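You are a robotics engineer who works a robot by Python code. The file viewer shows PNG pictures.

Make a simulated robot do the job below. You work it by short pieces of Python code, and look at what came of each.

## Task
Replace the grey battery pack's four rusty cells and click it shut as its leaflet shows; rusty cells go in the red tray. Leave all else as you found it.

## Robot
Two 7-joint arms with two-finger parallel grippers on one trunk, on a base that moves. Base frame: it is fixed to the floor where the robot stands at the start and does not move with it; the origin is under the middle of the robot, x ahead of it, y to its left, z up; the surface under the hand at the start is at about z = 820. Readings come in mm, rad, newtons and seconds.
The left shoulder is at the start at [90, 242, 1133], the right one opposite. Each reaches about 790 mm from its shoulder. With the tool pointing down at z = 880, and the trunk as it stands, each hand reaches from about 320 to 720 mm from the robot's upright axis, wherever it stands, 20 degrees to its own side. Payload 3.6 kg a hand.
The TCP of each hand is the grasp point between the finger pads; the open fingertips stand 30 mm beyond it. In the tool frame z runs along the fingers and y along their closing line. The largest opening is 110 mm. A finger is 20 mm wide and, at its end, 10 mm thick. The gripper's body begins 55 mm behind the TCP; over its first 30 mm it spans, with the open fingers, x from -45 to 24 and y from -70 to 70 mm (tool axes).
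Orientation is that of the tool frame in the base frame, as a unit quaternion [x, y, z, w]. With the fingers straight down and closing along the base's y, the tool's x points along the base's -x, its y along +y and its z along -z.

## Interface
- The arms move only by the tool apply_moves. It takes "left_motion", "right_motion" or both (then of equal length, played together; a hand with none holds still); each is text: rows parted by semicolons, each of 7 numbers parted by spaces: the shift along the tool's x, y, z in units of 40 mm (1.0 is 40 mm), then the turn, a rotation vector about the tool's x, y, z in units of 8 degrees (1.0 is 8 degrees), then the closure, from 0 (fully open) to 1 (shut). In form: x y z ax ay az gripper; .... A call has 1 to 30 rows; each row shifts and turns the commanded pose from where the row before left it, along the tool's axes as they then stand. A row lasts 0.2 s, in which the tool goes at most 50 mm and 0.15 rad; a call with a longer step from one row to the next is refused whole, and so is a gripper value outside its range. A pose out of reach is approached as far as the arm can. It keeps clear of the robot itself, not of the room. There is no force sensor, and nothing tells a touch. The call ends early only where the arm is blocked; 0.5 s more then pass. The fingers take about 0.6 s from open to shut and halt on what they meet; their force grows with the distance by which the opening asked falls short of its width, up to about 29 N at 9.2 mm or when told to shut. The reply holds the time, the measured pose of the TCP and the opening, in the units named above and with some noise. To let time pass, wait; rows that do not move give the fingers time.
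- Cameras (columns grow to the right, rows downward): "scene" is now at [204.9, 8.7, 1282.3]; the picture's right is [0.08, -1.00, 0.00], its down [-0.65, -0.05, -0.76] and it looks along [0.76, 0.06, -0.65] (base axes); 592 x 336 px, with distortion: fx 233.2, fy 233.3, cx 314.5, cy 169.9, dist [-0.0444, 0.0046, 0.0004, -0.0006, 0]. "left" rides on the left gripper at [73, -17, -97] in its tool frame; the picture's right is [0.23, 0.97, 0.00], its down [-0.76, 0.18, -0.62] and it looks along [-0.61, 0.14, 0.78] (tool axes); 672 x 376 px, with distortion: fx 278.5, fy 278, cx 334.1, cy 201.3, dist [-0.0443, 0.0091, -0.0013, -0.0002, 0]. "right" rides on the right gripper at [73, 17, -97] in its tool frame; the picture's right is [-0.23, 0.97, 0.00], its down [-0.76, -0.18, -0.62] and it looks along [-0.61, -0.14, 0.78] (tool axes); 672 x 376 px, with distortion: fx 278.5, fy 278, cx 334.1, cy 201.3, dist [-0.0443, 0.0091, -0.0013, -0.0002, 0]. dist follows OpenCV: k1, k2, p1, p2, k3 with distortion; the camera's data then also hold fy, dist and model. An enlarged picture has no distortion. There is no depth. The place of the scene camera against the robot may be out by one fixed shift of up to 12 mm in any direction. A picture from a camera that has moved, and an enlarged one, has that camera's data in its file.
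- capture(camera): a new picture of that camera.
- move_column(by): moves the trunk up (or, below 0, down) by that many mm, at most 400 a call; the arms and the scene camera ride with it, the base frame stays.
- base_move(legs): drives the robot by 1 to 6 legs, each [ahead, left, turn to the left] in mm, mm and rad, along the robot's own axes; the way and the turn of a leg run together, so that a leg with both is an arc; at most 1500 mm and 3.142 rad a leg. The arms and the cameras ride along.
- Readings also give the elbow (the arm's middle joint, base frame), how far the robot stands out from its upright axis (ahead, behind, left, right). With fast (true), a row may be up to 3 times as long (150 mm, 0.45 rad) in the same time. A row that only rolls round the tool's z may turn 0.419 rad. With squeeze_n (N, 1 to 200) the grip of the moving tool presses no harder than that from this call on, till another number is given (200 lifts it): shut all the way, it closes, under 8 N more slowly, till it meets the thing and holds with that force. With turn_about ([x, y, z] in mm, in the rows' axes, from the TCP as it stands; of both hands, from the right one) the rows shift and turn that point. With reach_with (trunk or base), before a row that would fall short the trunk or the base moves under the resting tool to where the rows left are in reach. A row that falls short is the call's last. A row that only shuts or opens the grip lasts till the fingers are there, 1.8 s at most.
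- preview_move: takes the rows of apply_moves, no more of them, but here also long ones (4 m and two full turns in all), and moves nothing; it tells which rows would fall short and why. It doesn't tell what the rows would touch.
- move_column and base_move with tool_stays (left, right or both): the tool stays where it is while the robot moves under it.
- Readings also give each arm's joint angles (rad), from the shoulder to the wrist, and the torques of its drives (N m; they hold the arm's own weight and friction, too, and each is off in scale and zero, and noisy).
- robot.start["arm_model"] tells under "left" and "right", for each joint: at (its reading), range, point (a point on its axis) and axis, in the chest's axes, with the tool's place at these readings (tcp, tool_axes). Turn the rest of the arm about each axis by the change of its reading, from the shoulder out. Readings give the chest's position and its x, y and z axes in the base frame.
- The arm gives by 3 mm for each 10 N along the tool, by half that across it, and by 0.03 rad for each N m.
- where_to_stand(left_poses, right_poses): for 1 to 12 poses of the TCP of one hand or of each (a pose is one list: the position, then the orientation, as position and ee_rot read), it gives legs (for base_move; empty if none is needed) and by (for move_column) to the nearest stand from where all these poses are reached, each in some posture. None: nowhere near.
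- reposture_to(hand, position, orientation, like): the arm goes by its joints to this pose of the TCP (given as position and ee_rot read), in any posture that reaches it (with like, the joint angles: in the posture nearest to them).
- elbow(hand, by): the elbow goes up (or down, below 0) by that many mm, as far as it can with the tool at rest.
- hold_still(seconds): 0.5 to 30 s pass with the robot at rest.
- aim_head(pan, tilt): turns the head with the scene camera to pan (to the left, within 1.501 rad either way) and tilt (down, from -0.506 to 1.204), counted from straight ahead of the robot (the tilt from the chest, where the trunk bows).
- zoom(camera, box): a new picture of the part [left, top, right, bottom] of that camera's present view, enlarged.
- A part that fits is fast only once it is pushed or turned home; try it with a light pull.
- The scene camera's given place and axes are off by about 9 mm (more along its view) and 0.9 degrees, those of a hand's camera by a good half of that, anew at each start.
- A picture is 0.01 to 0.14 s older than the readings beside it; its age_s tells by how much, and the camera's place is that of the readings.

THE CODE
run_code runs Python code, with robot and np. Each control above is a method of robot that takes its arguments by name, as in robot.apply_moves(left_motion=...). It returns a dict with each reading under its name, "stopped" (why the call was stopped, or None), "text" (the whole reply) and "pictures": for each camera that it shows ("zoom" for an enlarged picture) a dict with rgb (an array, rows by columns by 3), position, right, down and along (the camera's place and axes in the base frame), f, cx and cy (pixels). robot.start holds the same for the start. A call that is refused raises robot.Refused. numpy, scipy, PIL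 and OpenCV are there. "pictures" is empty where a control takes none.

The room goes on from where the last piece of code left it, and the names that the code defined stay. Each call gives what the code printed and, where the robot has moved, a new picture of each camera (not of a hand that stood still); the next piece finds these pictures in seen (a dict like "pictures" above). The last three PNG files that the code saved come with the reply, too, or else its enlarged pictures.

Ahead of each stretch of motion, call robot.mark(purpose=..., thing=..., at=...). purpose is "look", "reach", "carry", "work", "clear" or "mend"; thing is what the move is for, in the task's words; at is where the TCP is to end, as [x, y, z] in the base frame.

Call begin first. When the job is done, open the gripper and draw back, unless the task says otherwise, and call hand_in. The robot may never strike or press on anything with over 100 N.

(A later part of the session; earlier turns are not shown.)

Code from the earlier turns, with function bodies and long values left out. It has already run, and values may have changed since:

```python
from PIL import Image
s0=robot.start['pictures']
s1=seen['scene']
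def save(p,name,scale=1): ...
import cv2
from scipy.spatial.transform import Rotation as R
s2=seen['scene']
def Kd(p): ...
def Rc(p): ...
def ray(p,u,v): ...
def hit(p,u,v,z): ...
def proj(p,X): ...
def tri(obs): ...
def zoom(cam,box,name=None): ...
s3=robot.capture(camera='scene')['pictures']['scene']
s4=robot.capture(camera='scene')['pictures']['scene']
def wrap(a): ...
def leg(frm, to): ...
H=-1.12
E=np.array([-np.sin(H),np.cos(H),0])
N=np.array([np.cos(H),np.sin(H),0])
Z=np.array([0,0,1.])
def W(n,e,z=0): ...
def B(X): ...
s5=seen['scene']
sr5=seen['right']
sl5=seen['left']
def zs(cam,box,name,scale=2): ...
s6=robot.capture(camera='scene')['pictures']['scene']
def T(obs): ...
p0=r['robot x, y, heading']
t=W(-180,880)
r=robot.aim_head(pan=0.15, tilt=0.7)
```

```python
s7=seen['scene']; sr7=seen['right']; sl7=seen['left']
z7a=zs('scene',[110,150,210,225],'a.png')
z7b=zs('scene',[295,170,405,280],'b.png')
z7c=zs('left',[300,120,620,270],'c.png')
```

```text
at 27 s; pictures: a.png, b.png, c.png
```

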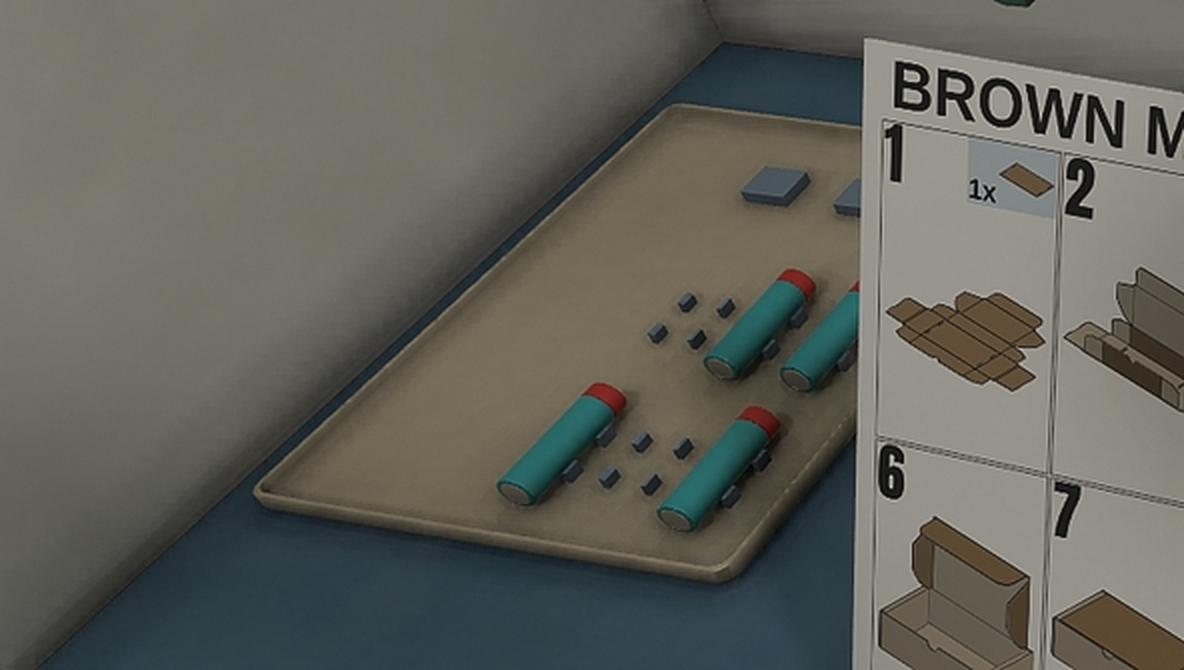

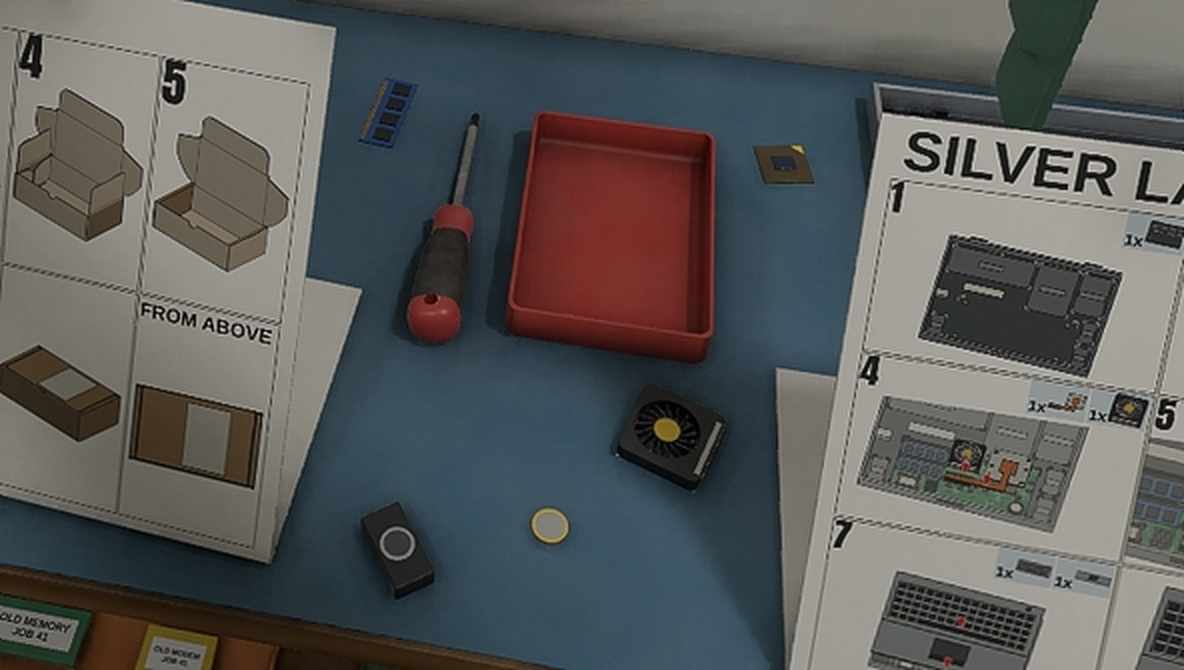

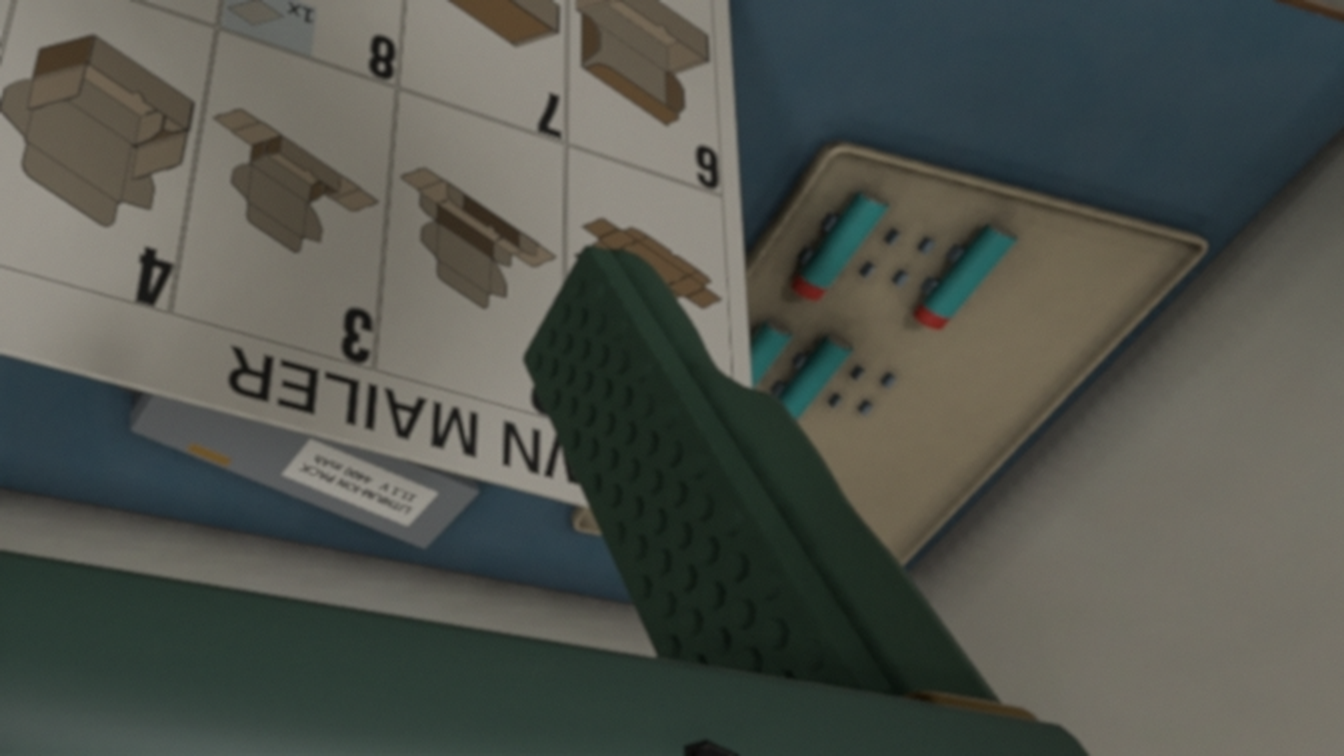

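```python
def U(p,u,v,sc=2): return (p,(u+0.5)/sc-0.5,(v+0.5)/sc-0.5)
def Hh(o,z): return B(hit(o[0],o[1],o[2],z))
print('beige front-left',T([U(z7a,256,489),U(z7c,1206,242)]))
print('beige front-right',T([U(z7a,728,576),U(z7c,832,146)]))
print('beige back-left',Hh(U(z7a,672,104),862))
print('cell FL red top',T([U(z7a,606,394),U(z7c,931,318)]))
print('cell FR red top',T([U(z7a,760,418),U(z7c,808,290)]))
print('mailer TL',T([U(z7a,864,39),(s6,254,82),(s3,335,70)]))
print('mailer TR',T([U(z7b,336,28),(s6,290,92),(s3,361,89),(sl7,224,168)]))
print('mailer BR',T([U(z7b,271,562),(sl7,272,18),(sr7,514,22)]))
print('mailer BL',T([(s7,187,235),(sl7,477,87)]))
print('mailer foot back R',T([U(z7b,361,289),(sr7,492,123)]))
print('coin',T([U(z7b,550,524),(sl7,186,28),(sr7,430,69)]))
for uv in [(540,113),(715,134),(710,338),(511,306)]: print('red',Hh(U(z7b,*uv),885))
print('red corner',T([U(z7b,710,338),(sl7,141,90),(sr7,393,137)]))
print('red corner',T([U(z7b,715,134),(sr7,401,203)]))
for uv in [(132,428),(427,549),(480,489)]: print('pack',Hh(U(z7c,*uv),885))
print('wall corner',Hh(U(z7a,722,42),855),'wall',Hh(U(z7a,40,665),855),Hh(U(z7b,240,5),855),Hh(U(z7b,1100,105),855))
print('laptop card TL',T([U(z7b,884,114),(sr7,391,200),(s3,396,113)]))
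print(B([*r['robot x, y, heading'][:2],0]), B(r['left_position']),B(r['right_position']))
```

```text
beige front-left (array([ 358.9, 1708.1,  911.2]), [5.1, 5.1])
beige front-right (array([ 364.6, 1502.6,  895.6]), [0.6, 0.6])
beige back-left [ 684.6 1777.8  862. ]
cell FL red top (array([ 422.5, 1584.6,  929.5]), [1.9, 1.9])
cell FR red top (array([ 425. , 1516. ,  925.8]), [0.1, 0.1])
mailer TL (array([ 492.9, 1435.4, 1105. ]), [12.7, 3.8, 10.9])
mailer TR (array([ 453.7, 1020. , 1097.2]), [7.2, 13.8, 11.6, 25.2])
mailer BR (array([ 291.8, 1026.7,  829.8]), [9.0, 6.6, 5.4])
mailer BL (array([ 288.1, 1391.1,  912.2]), [0.9, 0.9])
mailer foot back R (array([ 467.5, 1002.2,  855. ]), [7.4, 7.4])
coin (array([343.3, 879.2, 827. ]), [9.8, 6.9, 4.5])
red [623.2 907.9 885. ]
red [624. 789. 885.]
red [453.7 793.  885. ]
red [456.2 910.6 885. ]
red corner (array([465.9, 795.4, 848.7]), [14.3, 7.2, 10.0])
red corner (array([583.1, 793.6, 920.2]), [3.8, 3.8])
pack [ 626.1 1226.   885. ]
pack [ 676.  1433.8  885. ]
pack [ 619.4 1444.   885. ]
wall corner [ 751.2 1796.6  855. ] wall [ 296.2 1797.   855. ] [ 732.2 1151.1  855. ] [733.7 509.1 855. ]
laptop card TL (array([ 432.9,  747.7, 1097.4]), [3.6, 12.8, 10.2])
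[-196.2  877.4    0. ] [ 290.4 1142.7 1294.2] [ 249.7  710.7 1295.3]
at 27 s; pictures: none, as the robot has not moved
```

```python
robot.mark(purpose="look", thing="room in front of the bench", at=list(r['left_position']))
r=robot.aim_head(pan=0.0, tilt=1.2)
s8=robot.capture(camera='scene')['pictures']['scene']
save(s8,'a.png',2)
print(B(s8['position']))
```

```text
[-109.3  882.  1524.8]
at 28 s; pictures: scene, a.png
```

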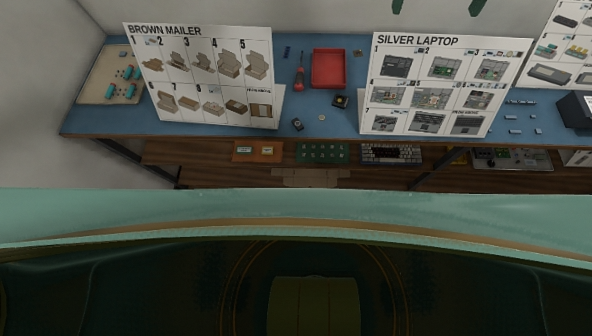

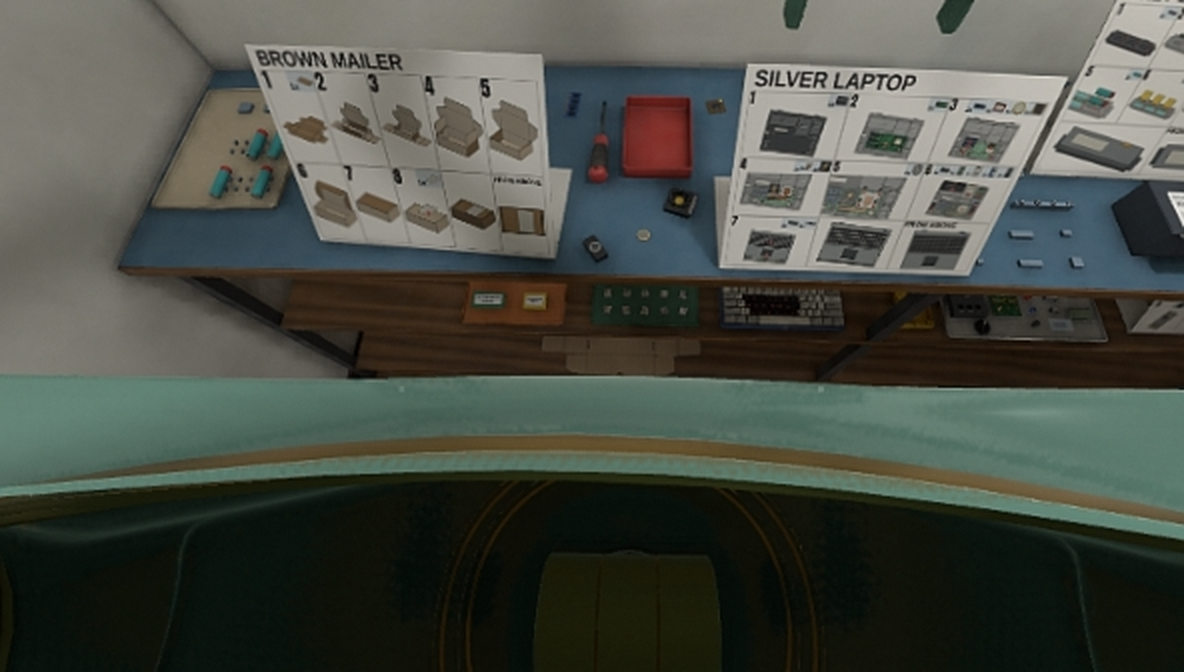

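```python
from scipy.optimize import least_squares
AM=robot.start['arm_model']
def chestT(rd):
    A=np.array(rd['chest axes'],float).T
    u,_,vt=np.linalg.svd(A); return u@vt,np.array(rd['chest position'],float)
def fk_c(h,q):
    m=AM[h]; Rm=np.eye(3); t=np.zeros(3); pts=[];axs=[]
    for i in range(7):
        a=np.array(m['axis'][i]);a=a/np.linalg.norm(a);p=np.array(m['point'][i])
        pts.append(Rm@p+t);axs.append(Rm@a)
        Ri=R.from_rotvec(a*(q[i]-m['at'][i])).as_matrix()
        t=Rm@(p-Ri@p)+t; Rm=Rm@Ri
    return Rm@np.array(m['tcp'])+t, Rm@np.array(m['tool_axes']).T, np.array(pts), np.array(axs)
def fk(h,q,ch):
    Rr,t=ch; p,Rt,pts,axs=fk_c(h,q)
    return Rr@p+t,Rr@Rt,pts@Rr.T+t,axs@Rr.T
for h in ['left','right']:
    p,Rt,pts,axs=fk(h,r[h+'_joint angles'],chestT(r))
    print(p,r[h+'_position'],pts[3],r[h+'_elbow'])
def toolR(xdir,zdir=-Z):
    z=np.array(zdir,float);z=z/np.linalg.norm(z);x=np.array(xdir,float);x=x-z*(x@z);x/=np.linalg.norm(x)
    return np.array([x,np.cross(z,x),z]).T
def pose(P,Rm): return [float(v) for v in P]+[float(v) for v in R.from_matrix(Rm).as_quat()]
for zt in [890,950]:
    w=robot.where_to_stand(left_poses=[pose(W(640,1400,zt),toolR(E))],right_poses=[pose(W(600,1250,zt),toolR(-E))])
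    print(w['text'])
```

```text
[1154.8  237.9 1295.1] [1155.0, 236.5, 1294.2] [1216.5  520.2 1469.3] [1216.0, 518.9, 1470.1]
[ 748.    85.8 1296.3] [748.4, 84.9, 1295.3] [ 461.7  126.  1505.3] [462.3, 123.6, 1503.8]
legs: [[225.0, 375.0, 0.0]]
by: -300.0
legs: [[225.0, 375.0, 0.0]]
by: -300.0
at 28 s; pictures: scene
```

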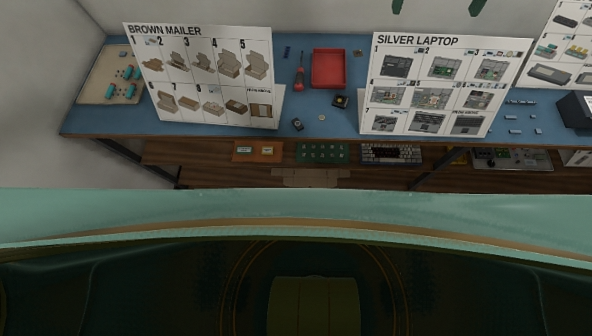

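```python
def rotm(a,t):
    K=np.array([[0,-a[2],a[1]],[a[2],0,-a[0]],[-a[1],a[0],0]]); return np.eye(3)+np.sin(t)*K+(1-np.cos(t))*K@K
AX={h:[np.array(a)/np.linalg.norm(a) for a in AM[h]['axis']] for h in AM}
PT={h:np.array(AM[h]['point']) for h in AM}
RG={h:np.array(AM[h]['range']) for h in AM}
def fk_c(h,q):
    m=AM[h]; Rm=np.eye(3); t=np.zeros(3); pts=[];axs=[]
    for i in range(7):
        a=AX[h][i];p=PT[h][i]
        pts.append(Rm@p+t);axs.append(Rm@a)
        Ri=rotm(a,q[i]-m['at'][i])
        t=Rm@(p-Ri@p)+t; Rm=Rm@Ri
    return Rm@np.array(m['tcp'])+t, Rm@np.array(m['tool_axes']).T, np.array(pts), np.array(axs)
def chest_model(bn,be,hd,cz):
    s=(1418.5-cz)/(1418.5-1137); x=9+62*s; bow=0.0195+0.1783*s
    Rz=rotm(Z,H+hd); return Rz@rotm(np.array([0,1.,0]),bow), W(bn,be,cz)+Rz@np.array([x,0,0])
def ik(h,P,Rt,ch,q0,fix=None,it=60):
    q=np.array(q0,float)
    for k in range(it):
        p,Rm,pts,axs=fk(h,q,ch)
        e=np.r_[(P-p)/300,cv2.Rodrigues(Rt@Rm.T)[0].ravel()]
        if np.linalg.norm(e)<1e-3: return q,True
        J=np.r_[np.cross(axs,p-pts).T/300,axs.T]
        if fix is not None: J[:,fix]=0
        dq=J.T@np.linalg.solve(J@J.T+1e-3*np.eye(6),e)
        dq*=min(1,0.4/np.abs(dq).max()); q=q+dq
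    return q,False
CARD=dict(e0=1010,e1=1435,n=460,z=1102)
def card_d(X):
    X=np.atleast_2d(X); n=X@N;e=X@E;z=X[:,2]
    de=np.maximum(0,np.maximum(CARD['e0']-e,e-CARD['e1']))
    V=[np.array([290,855.]),np.array([CARD['n'],CARD['z']]),np.array([475,855.])]
    Q=np.c_[n,z]; d=[]
    for a,b in [(V[0],V[1]),(V[1],V[2])]:
        t=np.clip((Q-a)@(b-a)/((b-a)@(b-a)),0,1); d.append(np.linalg.norm(Q-a-t[:,None]*(b-a),axis=1))
    return np.hypot(np.min(d,axis=0),de)
def clear(h,q,ch):
    p,Rm,pts,axs=fk(h,q,ch); S,El,Wr=pts[1],pts[3],pts[5]
    t=np.linspace(0,1,20)[:,None]
    return min(card_d(S+t*(El-S)).min(),card_d(El+t*(Wr-El)).min()),B(El)
def elbows(h,P,Rt,ch):
    # analytic elbow circle (small offsets ignored)
    Rr,t=ch; S=Rr@PT[h][1]+t; Wr=P-Rt[:,2]*190; d=np.linalg.norm(Wr-S); a,b=313,289
    if d>a+b-4: return None
    u=(Wr-S)/d; x=(a*a-b*b+d*d)/(2*d); rr=np.sqrt(a*a-x*x)
    up=Z-u*u[2];up/=np.linalg.norm(up); side=np.cross(up,u)*(1 if h=='left' else -1)
    out=[]
    for sw in [0,30,60]:
        El=S+u*x+rr*(np.cos(np.radians(sw))*up+np.sin(np.radians(sw))*side)
        tt=np.linspace(0,1,20)[:,None]
        out.append(int(min(card_d(S+tt*(El-S)).min(),card_d(El+tt*(Wr-El)).min())))
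    return int(d),out
for bn in [-20,20,60,100]:
  for cz in [1100,1150,1200,1250,1300]:
    ch=chest_model(bn,1300,0,cz)
    print(bn,cz,'L',elbows('left',W(660,1400,895),toolR(E),ch),'R',elbows('right',W(600,1250,895),toolR(-E),ch),elbows('right',W(660,1400,895),toolR(-E),ch))
```

```text
-20 1100 L None R (556, [46, 43, 23]) None
-20 1150 L None R (569, [49, 46, 30]) None
-20 1200 L None R (587, [44, 43, 32]) None
-20 1250 L None R None None
-20 1300 L None R None None
20 1100 L (560, [67, 77, 86]) R (518, [66, 66, 42]) None
20 1150 L (574, [70, 76, 79]) R (532, [72, 71, 51]) None
20 1200 L (592, [61, 63, 62]) R (550, [73, 73, 56]) None
20 1250 L None R (572, [70, 69, 56]) None
20 1300 L None R None None
60 1100 L (521, [96, 107, 116]) R (481, [81, 84, 63]) None
60 1150 L (535, [103, 110, 114]) R (495, [88, 91, 72]) None
60 1200 L (554, [105, 109, 108]) R (514, [92, 94, 77]) None
60 1250 L (576, [100, 101, 97]) R (537, [92, 93, 79]) None
60 1300 L None R (564, [88, 88, 76]) None
100 1100 L (483, [118, 129, 139]) R (445, [94, 100, 75]) (574, [63, 61, 29])
100 1150 L (497, [127, 134, 138]) R (459, [101, 106, 94]) (586, [64, 64, 46])
100 1200 L (516, [132, 136, 135]) R (478, [105, 110, 98]) None
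100 1250 L (539, [132, 134, 130]) R (502, [107, 110, 99]) None
100 1300 L (566, [126, 127, 120]) R (529, [106, 108, 97]) None
at 28 s; pictures: none, as the robot has not moved
```

```python
np.set_printoptions(precision=2,suppress=True,linewidth=170)
def sols(h,P,Rt,ch,n=60,seed=0):
    rng=np.random.default_rng(seed); out=[]
    for k in range(n):
        q0=np.array(r[h+'_joint angles'])+rng.normal(0,0.4,7); q0[4:]=rng.uniform(-2.8,2.8,3)
        q,ok=ik(h,P,Rt,ch,q0)
        if not ok: continue
        q=wrap(q)
        if (q<RG[h][:,0]).any() or (q>RG[h][:,1]).any(): continue
        c,el=clear(h,q,ch); out.append((c,q,el))
    return sorted(out,key=lambda t:-t[0])
ch=chest_model(50,1300,0,1180)
for h,P,x in [('left',W(640,1400,895),E),('right',W(600,1250,895),-E),('right',W(600,1250,895),E),('right',W(540,850,920),-E)]:
    print(h,B(P),B(x))
    for c,q,el in sols(h,P,toolR(x),ch)[:8]: print('  ',int(c),q,el)
```

```text
left [ 640. 1400.  895.] [-0.  1.  0.]
   104 [ 1.96  0.11 -2.38  1.14  2.51 -1.18 -0.49] [ 439.89 1555.2  1225.28]
   104 [ 1.97  0.1  -2.39  1.14  2.51 -1.18 -0.5 ] [ 439.82 1554.58 1225.87]
   104 [ 1.97  0.1  -2.39  1.14  2.52 -1.18 -0.5 ] [ 439.81 1554.48 1225.96]
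   104 [ 1.96  0.11 -2.38  1.14 -1.28  1.18  2.  ] [ 439.9  1555.3  1225.19]
   104 [ 1.98  0.09 -2.42  1.14 -1.23  1.16  1.99] [ 439.46 1551.36 1228.83]
   104 [ 1.94  0.13 -2.32  1.14  2.45 -1.22 -0.46] [ 440.51 1561.83 1218.53]
   104 [ 1.98  0.09 -2.43  1.14 -1.22  1.15  1.99] [ 439.32 1550.19 1229.85]
   104 [ 1.99  0.08 -2.44  1.14  2.57 -1.14 -0.54] [ 439.04 1547.95 1231.75]
right [ 600. 1250.  895.] [ 0. -1. -0.]
   89 [ 2.09 -0.06 -2.55  1.29  2.66 -0.99 -0.48] [ 430.47 1094.15 1260.39]
   88 [ 2.09 -0.06 -2.55  1.29 -1.01  0.99  2.14] [ 430.64 1093.61 1260.  ]
   88 [ 2.09 -0.06 -2.54  1.29  2.65 -0.99 -0.47] [ 430.83 1093.   1259.58]
   88 [ 2.07 -0.04 -2.51  1.29 -1.08  1.01  2.16] [ 432.46 1087.13 1255.79]
   87 [ 2.06 -0.02 -2.48  1.29  2.58 -1.03 -0.42] [ 433.41 1083.67 1253.32]
   87 [ 2.06 -0.02 -2.47  1.29 -1.13  1.04  2.18] [ 433.81 1082.11 1252.21]
   86 [ 2.05 -0.01 -2.45  1.29  2.54 -1.05 -0.39] [ 434.74 1078.56 1249.47]
   86 [ 2.04  0.01 -2.42  1.29  2.51 -1.07 -0.37] [ 435.68 1074.8  1246.41]
right [ 600. 1250.  895.] [-0.  1.  0.]
   87 [ 2.07 -0.03 -2.5   1.29 -1.1   1.02 -0.97] [ 432.93 1085.3  1254.63]
   87 [ 2.06 -0.03 -2.49  1.29  2.58 -1.03  2.72] [ 433.24 1084.14 1253.81]
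   87 [ 2.06 -0.02 -2.48  1.29  2.58 -1.03  2.72] [ 433.38 1083.54 1253.45]
   86 [ 2.05 -0.01 -2.46  1.29  2.55 -1.04  2.74] [ 434.25 1080.21 1251.01]
   86 [ 2.04  0.   -2.44  1.29  2.52 -1.06  2.76] [ 435.24 1076.4  1247.92]
   85 [ 2.03  0.01 -2.42  1.29 -1.21  1.07 -0.94] [ 435.73 1074.25 1246.28]
   84 [ 2.01  0.04 -2.37  1.29 -1.29  1.11 -0.93] [ 437.45 1066.97 1239.68]
   83 [ 2.    0.05 -2.34  1.29  2.43 -1.13  2.84] [ 438.25 1063.35 1236.07]
right [540. 850. 920.] [ 0. -1. -0.]
   176 [ 1.93  1.19 -2.04  1.58  2.09 -1.52 -0.76] [ 271.37  778.71 1190.63]
   176 [ 1.97  1.18 -2.1   1.58 -1.92  1.5   1.5 ] [ 272.56  779.58 1195.32]
   176 [ 1.88  1.2  -1.97  1.58  2.08 -1.55 -0.75] [ 269.99  777.81 1185.06]
   176 [ 2.01  1.17 -2.14  1.58  2.1  -1.48 -0.78] [ 273.66  780.44 1199.3 ]
   176 [ 1.84  1.2  -1.91  1.58 -2.    1.57  1.47] [ 268.94  777.19 1180.68]
   176 [ 1.88  1.2  -1.96  1.58 -1.98  1.55  1.48] [ 269.82  777.71 1184.65]
   176 [ 2.05  1.16 -2.2   1.58 -1.86  1.45  1.51] [ 275.06  781.62 1204.41]
   176 [ 1.8   1.21 -1.86  1.58  2.06 -1.59 -0.73] [ 268.08  776.74 1176.61]
at 28 s; pictures: none, as the robot has not moved
```

```python
from scipy.spatial.transform import Slerp
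CMD={}; GR={'left':0.0,'right':0.0}; LOG=[]
def meas(h,rd=None):
    rd=rd or r
    return np.array(rd[h+'_position'],float),R.from_quat(rd[h+'_ee_rot']).as_matrix()
def sync(h): CMD[h]=meas(h)
def ang(A,Bm): return np.linalg.norm(R.from_matrix(A.T@Bm).as_rotvec())
def plan(h,wps,v=45,w=0.14,blend=25,n=None,start=None):
    # wps: list of (P,R or None,closure or None); returns samples (P,R,g), corners rounded
    P0,R0=start or CMD[h]; pts=[(P0,R0,GR[h])]
    for wp in wps:
        wp=list(wp)+[None]*(3-len(wp))
        pts.append((np.array(wp[0],float),pts[-1][1] if wp[1] is None else wp[1],pts[-1][2] if wp[2] is None else wp[2]))
    L=[max(np.linalg.norm(b[0]-a[0])/v,ang(a[1],b[1])/w,1e-3) for a,b in zip(pts,pts[1:])]
    S=np.r_[0,np.cumsum(L)]; PP=np.array([p[0] for p in pts])
    sl=Slerp(S,R.from_matrix([p[1] for p in pts]))
    lin=lambda s: np.array([np.interp(s,S,PP[:,k]) for k in range(3)])
    n=n or max(1,int(np.ceil(S[-1]))+(1 if S[-1]>2.5 else 0))
    wt=np.ones(n)
    if n>=S[-1]+1 and n>3: wt[0]=wt[-1]=0.5
    ss=np.cumsum(wt)/wt.sum()*S[-1]; out=[]
    for s in ss:
        s=min(s,S[-1]); P=lin(s)
        for i in range(1,len(pts)-1):
            la=np.linalg.norm(PP[i]-PP[i-1]);lb=np.linalg.norm(PP[i+1]-PP[i])
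            if la<1e-6 or lb<1e-6 or blend<=0: continue
            a=min(0.5,blend/la)*L[i-1]; b=min(0.5,blend/lb)*L[i]
            if S[i]-a<s<S[i]+b:
                t=(s-S[i]+a)/(a+b); P=(1-t)**2*lin(S[i]-a)+2*t*(1-t)*PP[i]+t*t*lin(S[i]+b)
        out.append((P,sl(s).as_matrix(),float(np.interp(s,S,[p[2] for p in pts]))))
    return out
def rows(h,smp,start=None):
    P,Rm=start or CMD[h]; o=[]
    for P1,R1,g in smp:
        d=Rm.T@(P1-P)/40; a=np.degrees(R.from_matrix(Rm.T@R1).as_rotvec())/8
        o.append(' '.join('%.5f'%x for x in [*d,*a,min(1,max(0,g))])); P,Rm=P1,R1
    return '; '.join(o)
def show(rd=None,hs=('left','right')):
    rd=rd or r
    print('t',rd['time_s'],'stopped',rd['stopped'],'base',B([*rd['robot x, y, heading'][:2],0])[:2],round(rd['robot x, y, heading'][2]-H,3),'chest',B(rd['chest position']))
    for h in hs:
        P,Rm=meas(h,rd)
        print(' ',h,B(P),'err',B(P-CMD[h][0]),round(ang(Rm,CMD[h][1]),3),'w',rd[h+'_gripper_width'],'el',B(rd[h+'_elbow']),'q',np.array(rd[h+'_joint angles']),'tq',np.array(rd[h+'_joint torques']))
def run(left=None,right=None,quiet=False,**kw):
    global r
    m={h:list(s) for h,s in [('left',left),('right',right)] if s}
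    n=max(len(s) for s in m.values())
    for h in m: m[h]+= [m[h][-1]]*(n-len(m[h]))
    for i in range(0,n,30):
        a={h+'_motion':rows(h,m[h][i:i+30]) for h in m}
        r=robot.apply_moves(**a,**kw)
        for h in m:
            e=m[h][i:i+30][-1]; CMD[h]=(e[0],e[1]); GR[h]=e[2]
        LOG.append(r)
        if r['stopped']: print('STOPPED',r['text']); break
    if not quiet: show(hs=list(m))
    return r
def prev(left=None,right=None):
    a={h+'_motion':rows(h,s[:30]) for h,s in [('left',left),('right',right)] if s}
    t=robot.preview_move(**a)['text']; print(t); return t
def cap(c): return robot.capture(camera=c)['pictures'][c]
sync('left');sync('right')
robot.mark(purpose="reach", thing="grey battery pack", at=list(W(350,1270,1294)))
sm=plan('left',[(W(350,1270,1294),toolR(E))])
prev(left=sm)
run(left=sm)
print(r['pictures'].keys(), r['text'])
```

```text
every row is in reach
t 31.3 stopped None base [-196.31  877.49] 0.025 chest [-187.57  880.15 1418.2 ]
  left [ 349.15 1271.5  1295.9 ] err [-0.85  1.5   1.9 ] 0.004 w 110.1 el [  73.19 1317.42 1418.7 ] q [ 1.57  0.74 -1.27  1.05  2.24 -2.28 -0.47] tq [16.32  0.24  6.62  1.42  0.11 -0.07 -0.12]
dict_keys([]) time_s: 31.3
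left_position: [1296.6, 239.7, 1295.9]
left_ee_rot: [0.975, 0.222, -0.001, -0.001]
left_gripper_width: 110.1
left_joint angles: [1.567, 0.738, -1.267, 1.054, 2.243, -2.283, -0.475]
left_joint torques: [16.32, 0.24, 6.62, 1.42, 0.11, -0.07, -0.12]
left_elbow: [1217.7, 508.1, 1418.7]
right_position: [748.4, 85.2, 1295.4]
right_ee_rot: [0.52, 0.854, 0.001, 0.001]
right_gripper_width: 110.2
right_joint angles: [1.963, 0.682, -1.847, 1.789, -1.854, 1.78, -2.641]
right_joint torques: [16.45, -2.19, 7.12, 0.09, -0.08, 0.1, -0.01]
right_elbow: [462.3, 123.6, 1503.8]
left joints allow a turn about the tool's z of: [2.793, -4.014]
trunk travel left (down, up): [-531.0, 232.0]
robot x, y, heading: [704.3, 559.0, -1.095]
stands out: [624.0, 325.0, 500.0, 487.0]
chest position: [710.5, 552.3, 1418.2]
chest axes: [[0.459, -0.8882, -0.0193], [0.8884, 0.4591, -0.0001], [0.009, -0.017, 0.9998]]
head pan, tilt: [0.0, 1.199]
at 31 s; pictures: scene, left
```

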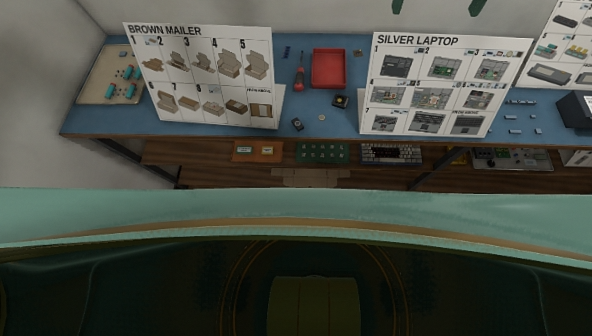

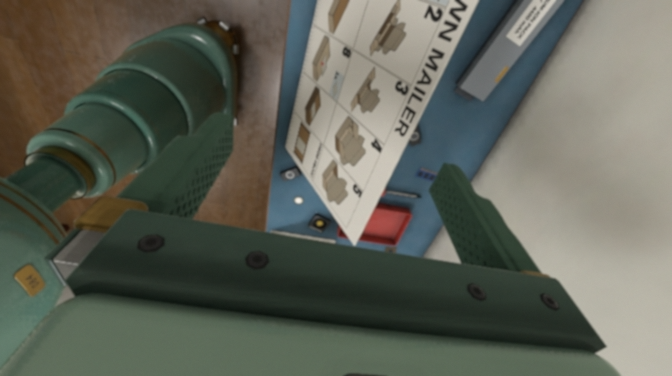

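```python
sl9=seen['left']
z9a=zs('left',[0,0,330,240],'a.png')
z9b=zs('left',[400,0,620,150],'b.png')
print(B(sl9['position']))
ov=np.array(Image.open('a.png')).copy()
for zz,col in [(100,(255,255,0))]:
  for dn in [0,100,200,300]:
    for de in [-300,-200,0,200,300]:
        X=np.array([*r['robot x, y, heading'][:2],zz])+rotm(Z,0.025)@W(dn,de)
        u,v=proj(z9a,X)*2
        cv2.circle(ov,(int(u),int(v)),3,col,-1); cv2.putText(ov,f'{dn},{de}',(int(u)+3,int(v)),0,0.4,col,1)
Image.fromarray(ov).save('c.png')
```

```text
[ 333.81 1344.48 1392.3 ]
at 31 s; pictures: a.png, b.png, c.png
```

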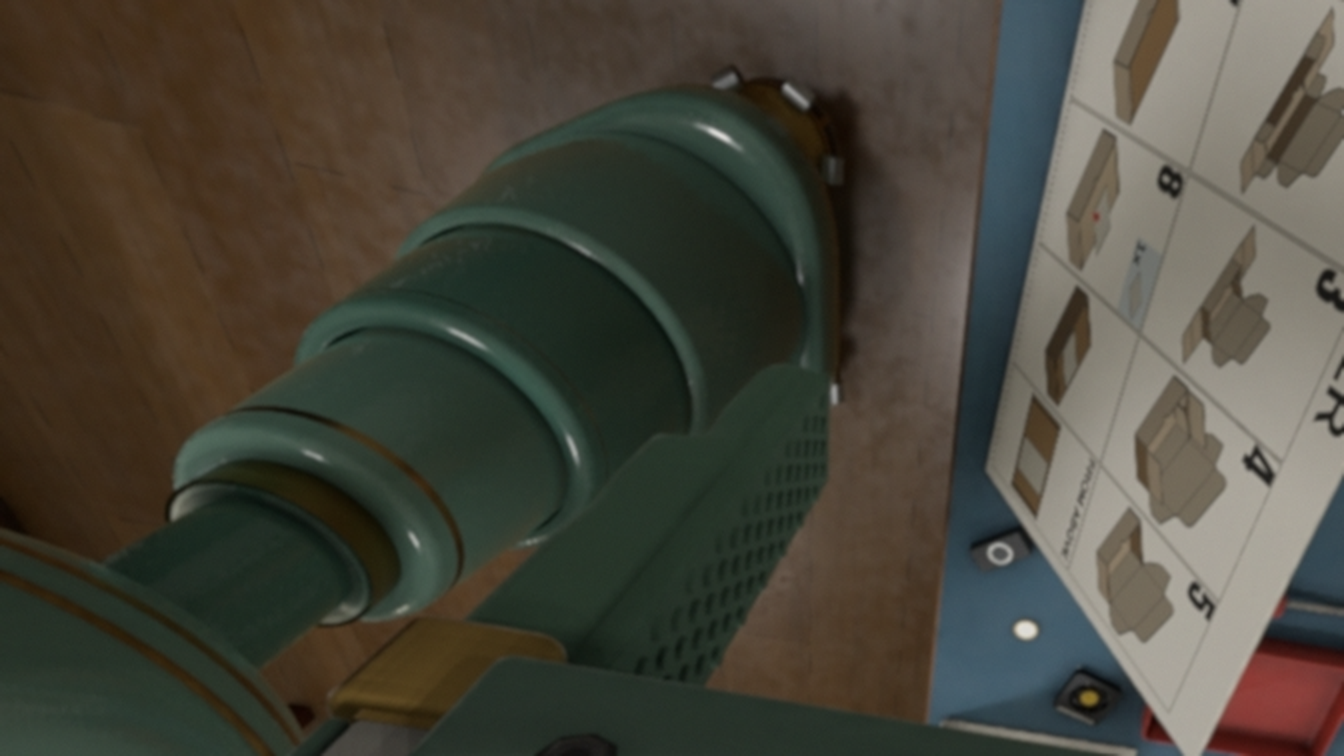

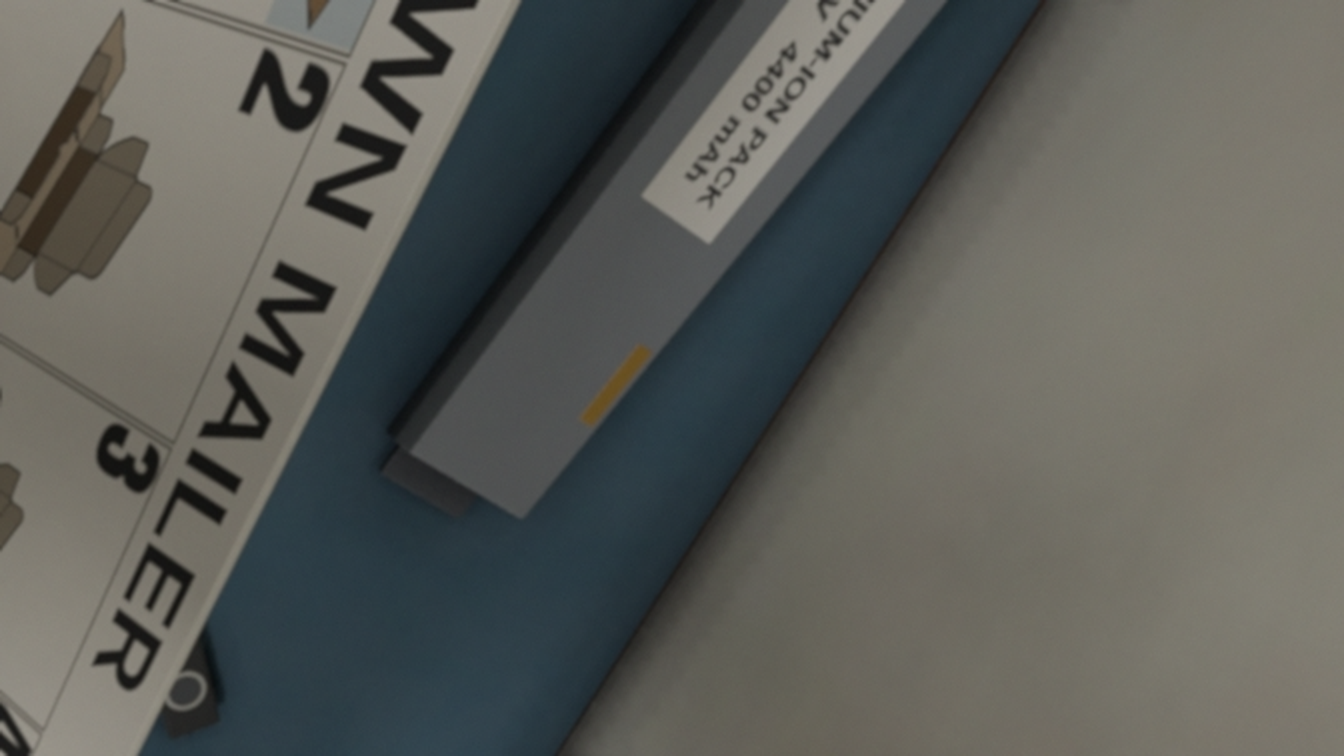

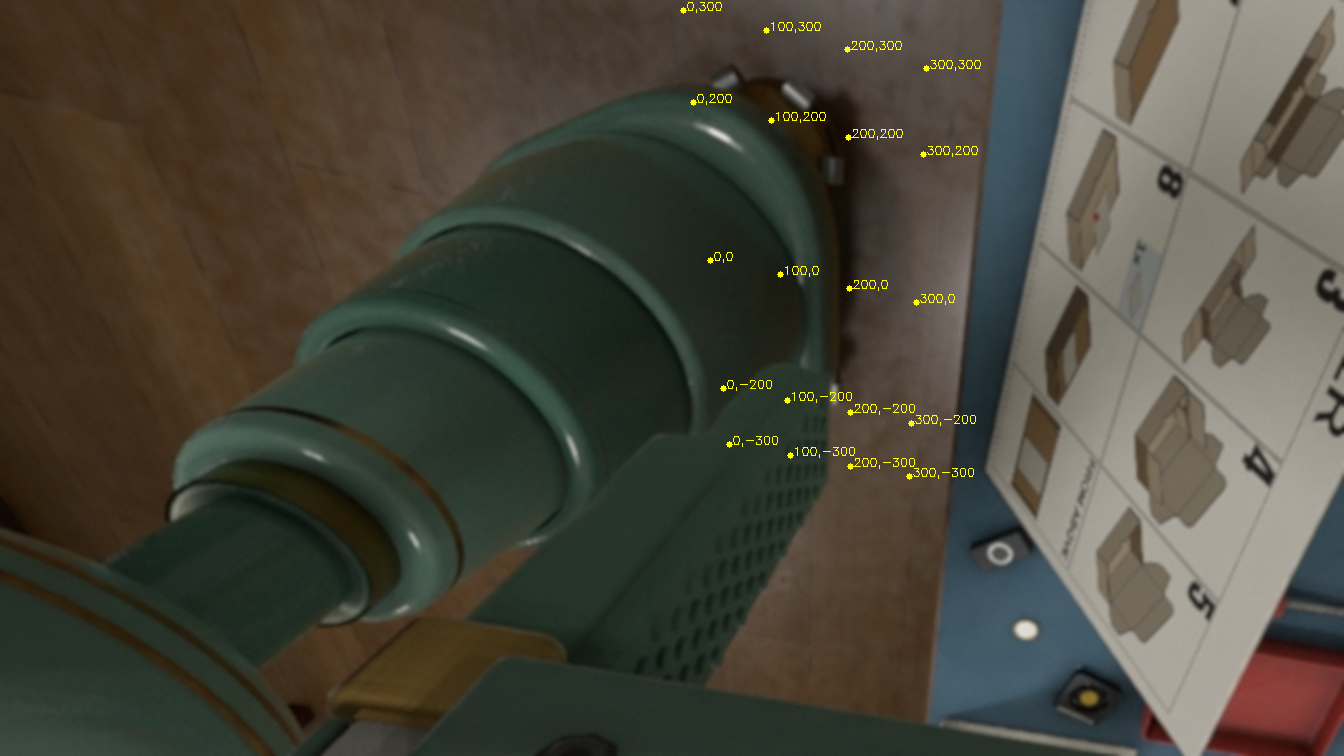

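```python
def hitp(o,axis,val):
    c,w=ray(*o); return B(c+w*(val-c@axis)/(w@axis))
bn,be=B([*r['robot x, y, heading'][:2],0])[:2]
for uv in [(812,300),(700,390),(592,470),(465,570),(400,590)]:
    print(uv,hitp(U(z9a,*uv),E,be+4)-[bn,be,0])
print('bench edge',Hh(U(z9a,995,10),855),Hh(U(z9a,928,700),855))
print('mailer BR',T([U(z7b,271,562),U(z9a,987,468),U(s8,555,259)]))
print('mailer TR',T([U(z7b,336,28),(sl9,355,246),U(s8,542,55)]))
print('coin',T([U(z7b,550,524),U(z9a,1026,630),U(s8,643,235)]))
print('upper shelf corner',T([U(s3,593,304),U(s8,282,328),(s7,153,271)]))
print('keyboard front right',T([U(s8,845,329),(s5,116,308),U(s6,741,572)]),T([U(s8,845,329),(s5,198,309),U(s6,741,572)]))
print('pack lid corners',Hh(U(z9b,412,452),885),Hh(U(z9b,523,519),885))
print('pack BR',T([U(z9b,523,519),U(z7c,132,428)]))
save(s5,'a.png',2); save(s7,'b.png',2)
```

```text
(812, 300) [166.68   4.   174.13]
(700, 390) [144.99   4.   508.77]
(592, 470) [126.44   4.   704.06]
(465, 570) [115.21   4.   870.02]
(400, 590) [ 91.26   4.   903.57]
bench edge [ 267.27 1311.57  855.  ] [270.42 809.91 855.  ]
mailer BR (array([ 300.13, 1025.91,  829.67]), [1.9, 11.0, 9.1])
mailer TR (array([ 450.89, 1015.38, 1092.56]), [3.5, 13.2, 9.8])
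coin (array([351.65, 875.43, 827.93]), [1.5, 11.4, 10.1])
upper shelf corner (array([ 312.3 , 1754.33,  491.94]), [17.2, 8.3, 10.1])
keyboard front right (array([238.06, 423.65, 681.63]), [42.8, 84.8, 109.8]) (array([333.23, 376.16, 508.67]), [4.1, 6.0, 8.7])
pack lid corners [ 584.2  1252.57  885.  ] [ 637.76 1239.78  885.  ]
pack BR (array([ 658.05, 1233.01,  847.9 ]), [1.8, 1.8])
at 31 s; pictures: a.png, b.png
```

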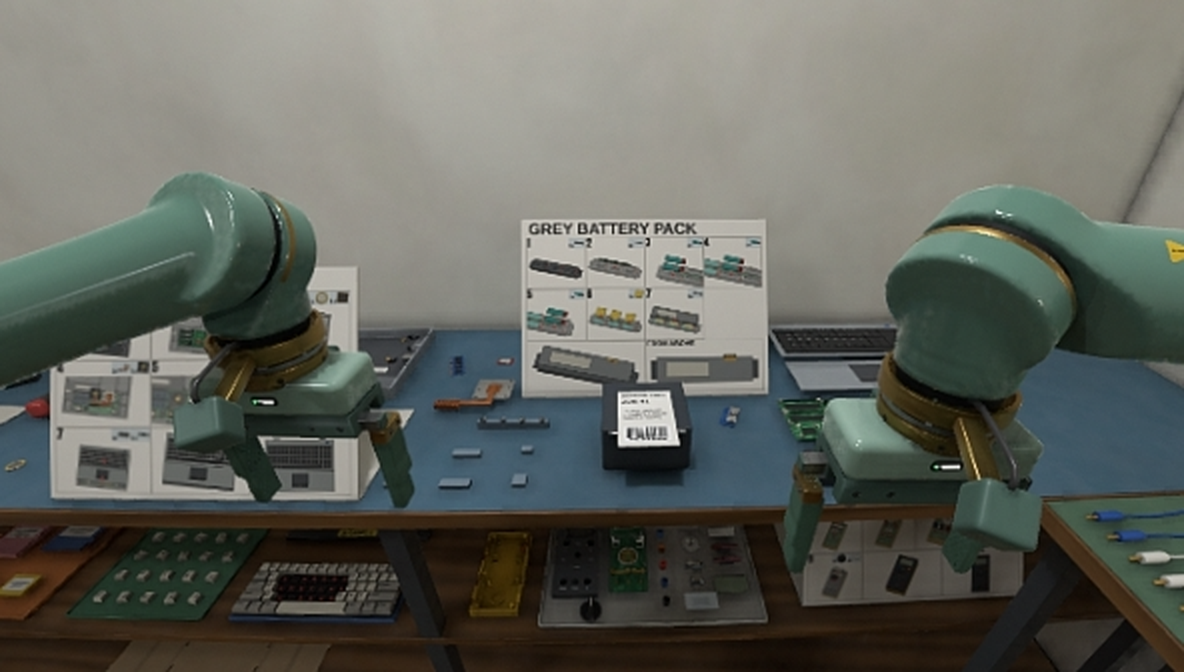

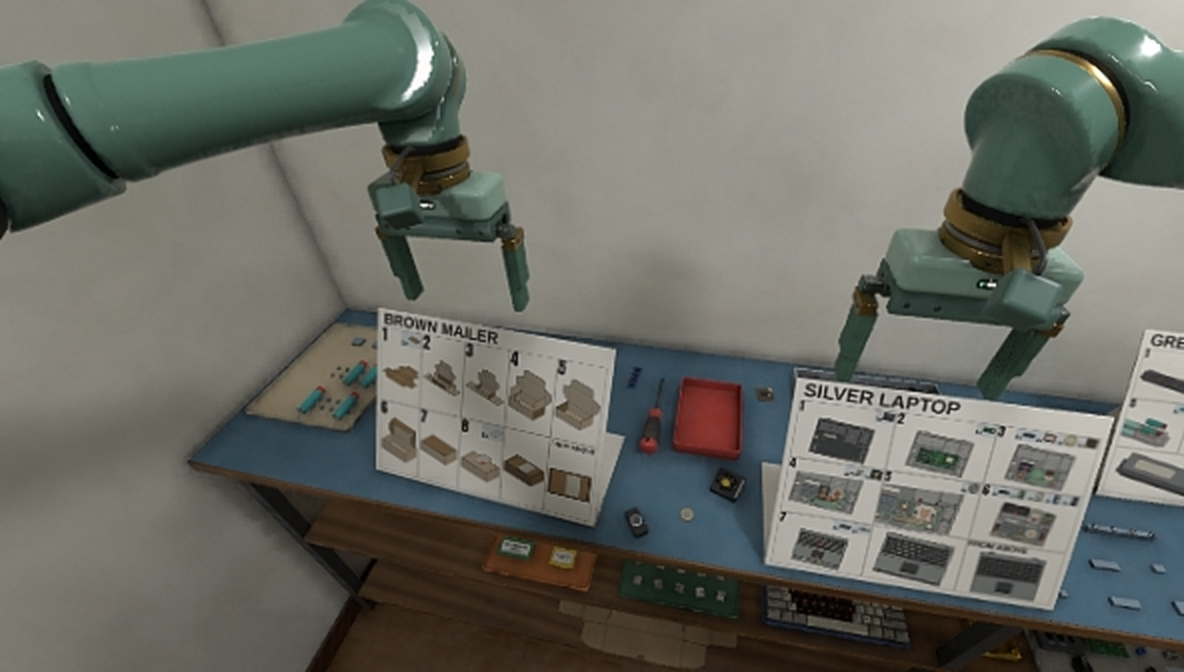

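```python
sc0=s0['scene'];sr0=s0['right']
def tag(p,c): p['cam']=c; return p
for p in [sc0,s1,s2,s3,s4,s5,s6,s7,s8,z7a,z7b]: tag(p,'scene')
for p in [sl5,sl7,sl9,z7c,z9a,z9b]: tag(p,'left')
for p in [sr0,sr5,sr7]: tag(p,'right')
OB={
'coin':[U(z7b,550,524),U(z9a,1026,630),U(s8,643,235),(sl7,186,28),(sr7,430,69),U(s3,690,346),U(sc0,638,258),U(s5,14,465)],
'spk':[U(z7b,397,543),U(z9a,1000,553),U(s8,595,246),(sl7,231,20),(sr7,475,41)],
'fan':[U(z7b,668,429),U(z9a,1089,697),U(s8,679,201),(sl7,154,61),(sr7,400,112)],
'mBR':[U(z7b,271,562),U(z9a,987,468),U(s8,555,259),(sl7,272,18),(sr7,514,22),U(s3,645,311)],
'mTR':[U(z7b,336,28),(sl9,355,246),U(s8,542,55),U(s3,724,179),U(s6,580,184)],
'mTL':[U(z7a,864,39),U(s8,246,44),U(s3,670,141),U(s6,508,164)],
'mBL':[U(s7,375,470),U(s8,320,240),(sl7,477,87),U(s3,614,243)],
'mFootR':[U(z7b,361,289),(sr7,492,123),U(s8,571,169),U(s3,730,303)],
'beigeFL':[U(z7a,256,489),U(z7c,1206,242),U(s8,152,207)],
'beigeFR':[U(z7a,728,576),U(z7c,832,146),U(s8,277,207)],
'lBR':[U(s5,362,499),U(sc0,784,545),U(s1,391,626),U(s6,779,461),U(s7,1054,609),U(s8,969,275),(sl5,387,201),(sr0,402,45),(sr7,157,98)],
'lBL':[U(s5,50,497),U(sc0,631,302),U(s1,20,556),U(s7,764,565),U(s8,720,267),(sl5,639,240),(sr7,361,50)],
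'lTL':[U(z7b,884,114),(sr7,391,200),U(s3,792,226),U(s8,748,64),U(sc0,735,122)],
'lTR':[U(s5,358,267),U(s7,1133,418),U(s8,1066,76),(sr7,135,245)],
'benchFL':[U(s7,188,461),U(s8,118,267),(sl7,638,116),U(s3,575,208),U(s6,416,235)],
'wallcorner':[U(z7a,722,42),U(s8,215,69),U(s3,714,204)],
'greyTL':[U(s5,521,220),U(s1,635,195),U(s6,1066,264),U(s7,1146,330)],
'packBR':[U(z9b,523,519),U(z7c,132,428)],
'cellFL':[U(z7a,606,394),U(z7c,931,318),U(s8,225,171)],
'cellFR':[U(z7a,760,418),U(z7c,808,290),U(s8,265,171)],
'redNR':[U(z7b,710,338),(sl7,141,90),(sr7,393,137),U(s8,691,169)],
'redFR':[U(z7b,715,134),(sr7,401,203),U(s8,691,97)],
'redFL':[U(z7b,540,113),U(s8,625,96),(sl9,411,211)],
'shelf1':[U(s3,593,304),U(s8,282,328),U(s7,303,542)],
}
CAL={c:np.zeros(6) for c in ['scene','left','right']}
def corr(p,cal=None):
    c=(cal or CAL)[p['cam']]; Rm=Rc(p); u,_,vt=np.linalg.svd(Rm); Rm=u@vt
    q=dict(p); q['position']=np.array(p['position'])+Rm.T@c[:3]
    Rn=R.from_rotvec(c[3:]).as_matrix()@Rm; q['right'],q['down'],q['along']=Rn
    return q
def ba(OB,cams=('scene','left','right'),verbose=True):
    names=list(OB); X0=np.array([tri([(corr(p),u,v) for p,u,v in OB[k]])[0] for k in names])
    views={}; 
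    for i,k in enumerate(names):
        for p,u,v in OB[k]: views.setdefault(id(p),[p,[],[]]); views[id(p)][1].append(i); views[id(p)][2].append((u,v))
    def unpack(x):
        cal=dict(CAL)
        for j,c in enumerate(cams): cal[c]=x[6*j:6*j+6]*[1,1,1,1e-3,1e-3,1e-3]
        return cal,x[6*len(cams):].reshape(-1,3)
    def res(x):
        cal,X=unpack(x); o=[]
        for p,idx,uv in views.values():
            o.append(((np.atleast_2d(proj(corr(p,cal),X[idx]))-np.array(uv))/p['f']/0.002).ravel())
        for c in cams: o.append(cal[c]/(np.array([6,6,9,.01,.01,.01])*(1 if c=='scene' else .6)))
        return np.concatenate(o)
    x0=np.r_[np.concatenate([CAL[c]*[1,1,1,1e3,1e3,1e3] for c in cams]),X0.ravel()]
    s=least_squares(res,x0,loss='soft_l1'); cal,X=unpack(s.x)
    if verbose:
        for c in cams: print(c,cal[c][:3],np.degrees(cal[c][3:]))
        for k,x in zip(names,X): print(k,B(x),[round(float(np.linalg.norm(proj(corr(p,cal),x)-[u,v])/p['f']*1000),1) for p,u,v in OB[k]])
    return cal,dict(zip(names,X))
cal,PX=ba(OB); CAL.update(cal)
```

```text
scene [ 2.65  6.45 13.95] [0.35 1.09 0.59]
left [-5.35  7.6  -4.22] [-0.13 -0.42  0.02]
right [-5.26  9.06 -0.69] [-0.27 -0.77 -0.39]
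coin [344.67 882.94 828.94] [1.7, 3.8, 2.6, 0.8, 0.3, 3.1, 4.7, 0.4]
spk [310.95 963.16 839.82] [1.7, 2.7, 2.3, 0.8, 6.4]
fan [414.66 822.01 833.21] [1.3, 4.9, 2.3, 1.9, 5.3]
mBR [ 291.98 1030.05  831.35] [0.2, 1.1, 2.2, 0.7, 1.3, 8.9]
mTR [ 440.75 1020.32 1090.9 ] [1.8, 3.9, 2.3, 3.1, 0.8]
mTL [ 468.86 1440.6  1088.87] [2.4, 1.3, 4.9, 2.3]
mBL [ 303.05 1430.19  852.88] [4.1, 2.8, 8.5, 17.6]
mFootR [ 484.6  1020.37  826.99] [1.0, 1.8, 1.8, 3.8]
beigeFL [ 382.38 1801.76  836.34] [1.6, 0.2, 1.3]
beigeFR [ 387.67 1560.25  828.18] [0.9, 1.5, 2.8]
lBR [289.48 335.79 829.31] [6.2, 10.2, 2.7, 12.1, 1.7, 1.5, 4.0, 5.7, 9.3]
lBL [285.37 757.28 829.36] [2.6, 6.2, 3.0, 4.7, 2.9, 0.7, 0.9]
lTL [ 435.46  755.77 1087.39] [2.7, 4.7, 6.7, 1.2, 2.4]
lTR [ 440.94  338.32 1087.37] [0.7, 40.5, 0.8, 3.9]
benchFL [ 259.41 1827.53  824.75] [0.8, 0.9, 0.6, 0.5, 3.1]
wallcorner [ 801.   1886.79  787.86] [5.3, 0.9, 1.2]
greyTL [ 662.61  168.54 1087.02] [2.2, 0.2, 1.1, 2.0]
packBR [ 655.63 1232.36  860.69] [1.6, 2.7]
cellFL [ 469.14 1687.1   833.27] [2.2, 0.7, 3.0]
cellFR [ 471.67 1604.71  830.57] [2.0, 1.1, 5.5]
redNR [468.27 802.1  852.03] [1.7, 0.9, 12.1, 2.8]
redFR [639.56 803.82 857.21] [1.8, 3.3, 1.6]
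redFL [634.5  928.12 855.6 ] [4.6, 3.3, 5.8]
shelf1 [ 289.68 1785.8   463.99] [5.9, 1.3, 2.7]
at 31 s; pictures: none, as the robot has not moved
```

```python
def drive(n,e,hd=0.0,**kw):
    global r
    p0=r['robot x, y, heading']; t=W(n,e)
    r=robot.base_move(legs=[leg(p0,[t[0],t[1],H+hd])],**kw); LOG.append(r)
    st=kw.get('tool_stays')
    for h in ['left','right']: sync(h)
    show()
def dz(cam,box,name=None,scale=2):
    p=tag(zoom(cam,box),cam)
    if name: save(p,name,scale)
    return p
robot.mark(purpose="reach", thing="grey battery pack", at=list(W(595,1440,1296)))
drive(40,1060)
print(r['stands out'])
```

```text
t 39.0 stopped stopped in leg 1: the robot was blocked (the scanner: something stands in the base's way); the commanded pose is now the measured one base [  40.32 1059.25] 0.014 chest [  44.04 1058.89 1417.7 ]
  left [ 587.05 1441.21 1294.7 ] err [0. 0. 0.] 0.0 w 110.1 el [ 308.03 1495.72 1423.4 ] q [ 1.57  0.74 -1.27  1.06  2.24 -2.28 -0.47] tq [16.11  0.35  6.92  1.65  0.04 -0.03 -0.09]
  right [ 478.18  882.31 1296.  ] err [0. 0. 0.] 0.0 w 110.2 el [ 310.31  643.15 1504.1 ] q [ 1.96  0.68 -1.85  1.79 -1.85  1.78 -2.64] tq [16.52 -2.05  7.24 -0.03 -0.05  0.1  -0.02]
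[624.0, 294.0, 501.0, 487.0]
at 39 s; pictures: scene, right, left
```

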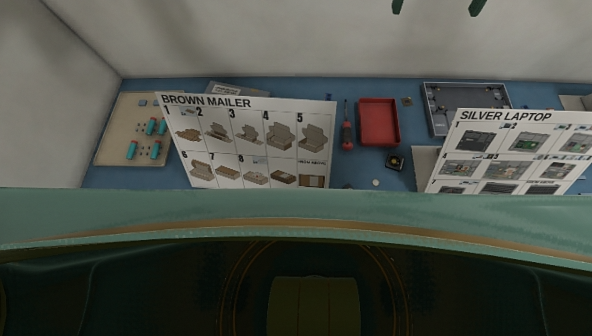

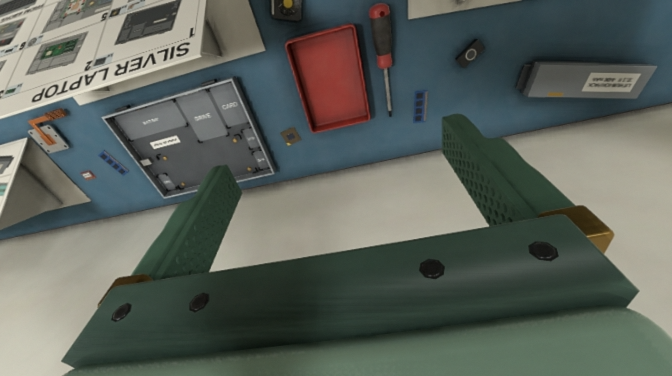

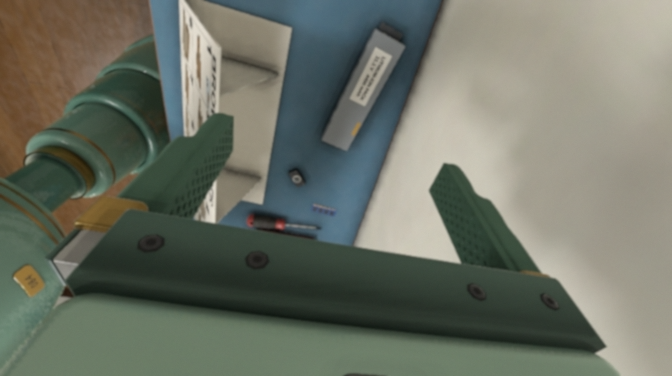

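```python
s10=tag(seen['scene'],'scene');sl10=tag(seen['left'],'left');sr10=tag(seen['right'],'right')
z10a=dz('left',[170,0,490,180],'a.png')
z10b=dz('right',[450,10,672,135],'b.png')
z10c=dz('scene',[85,70,285,183],'c.png')
```

```text
at 39 s; pictures: a.png, b.png, c.png
```

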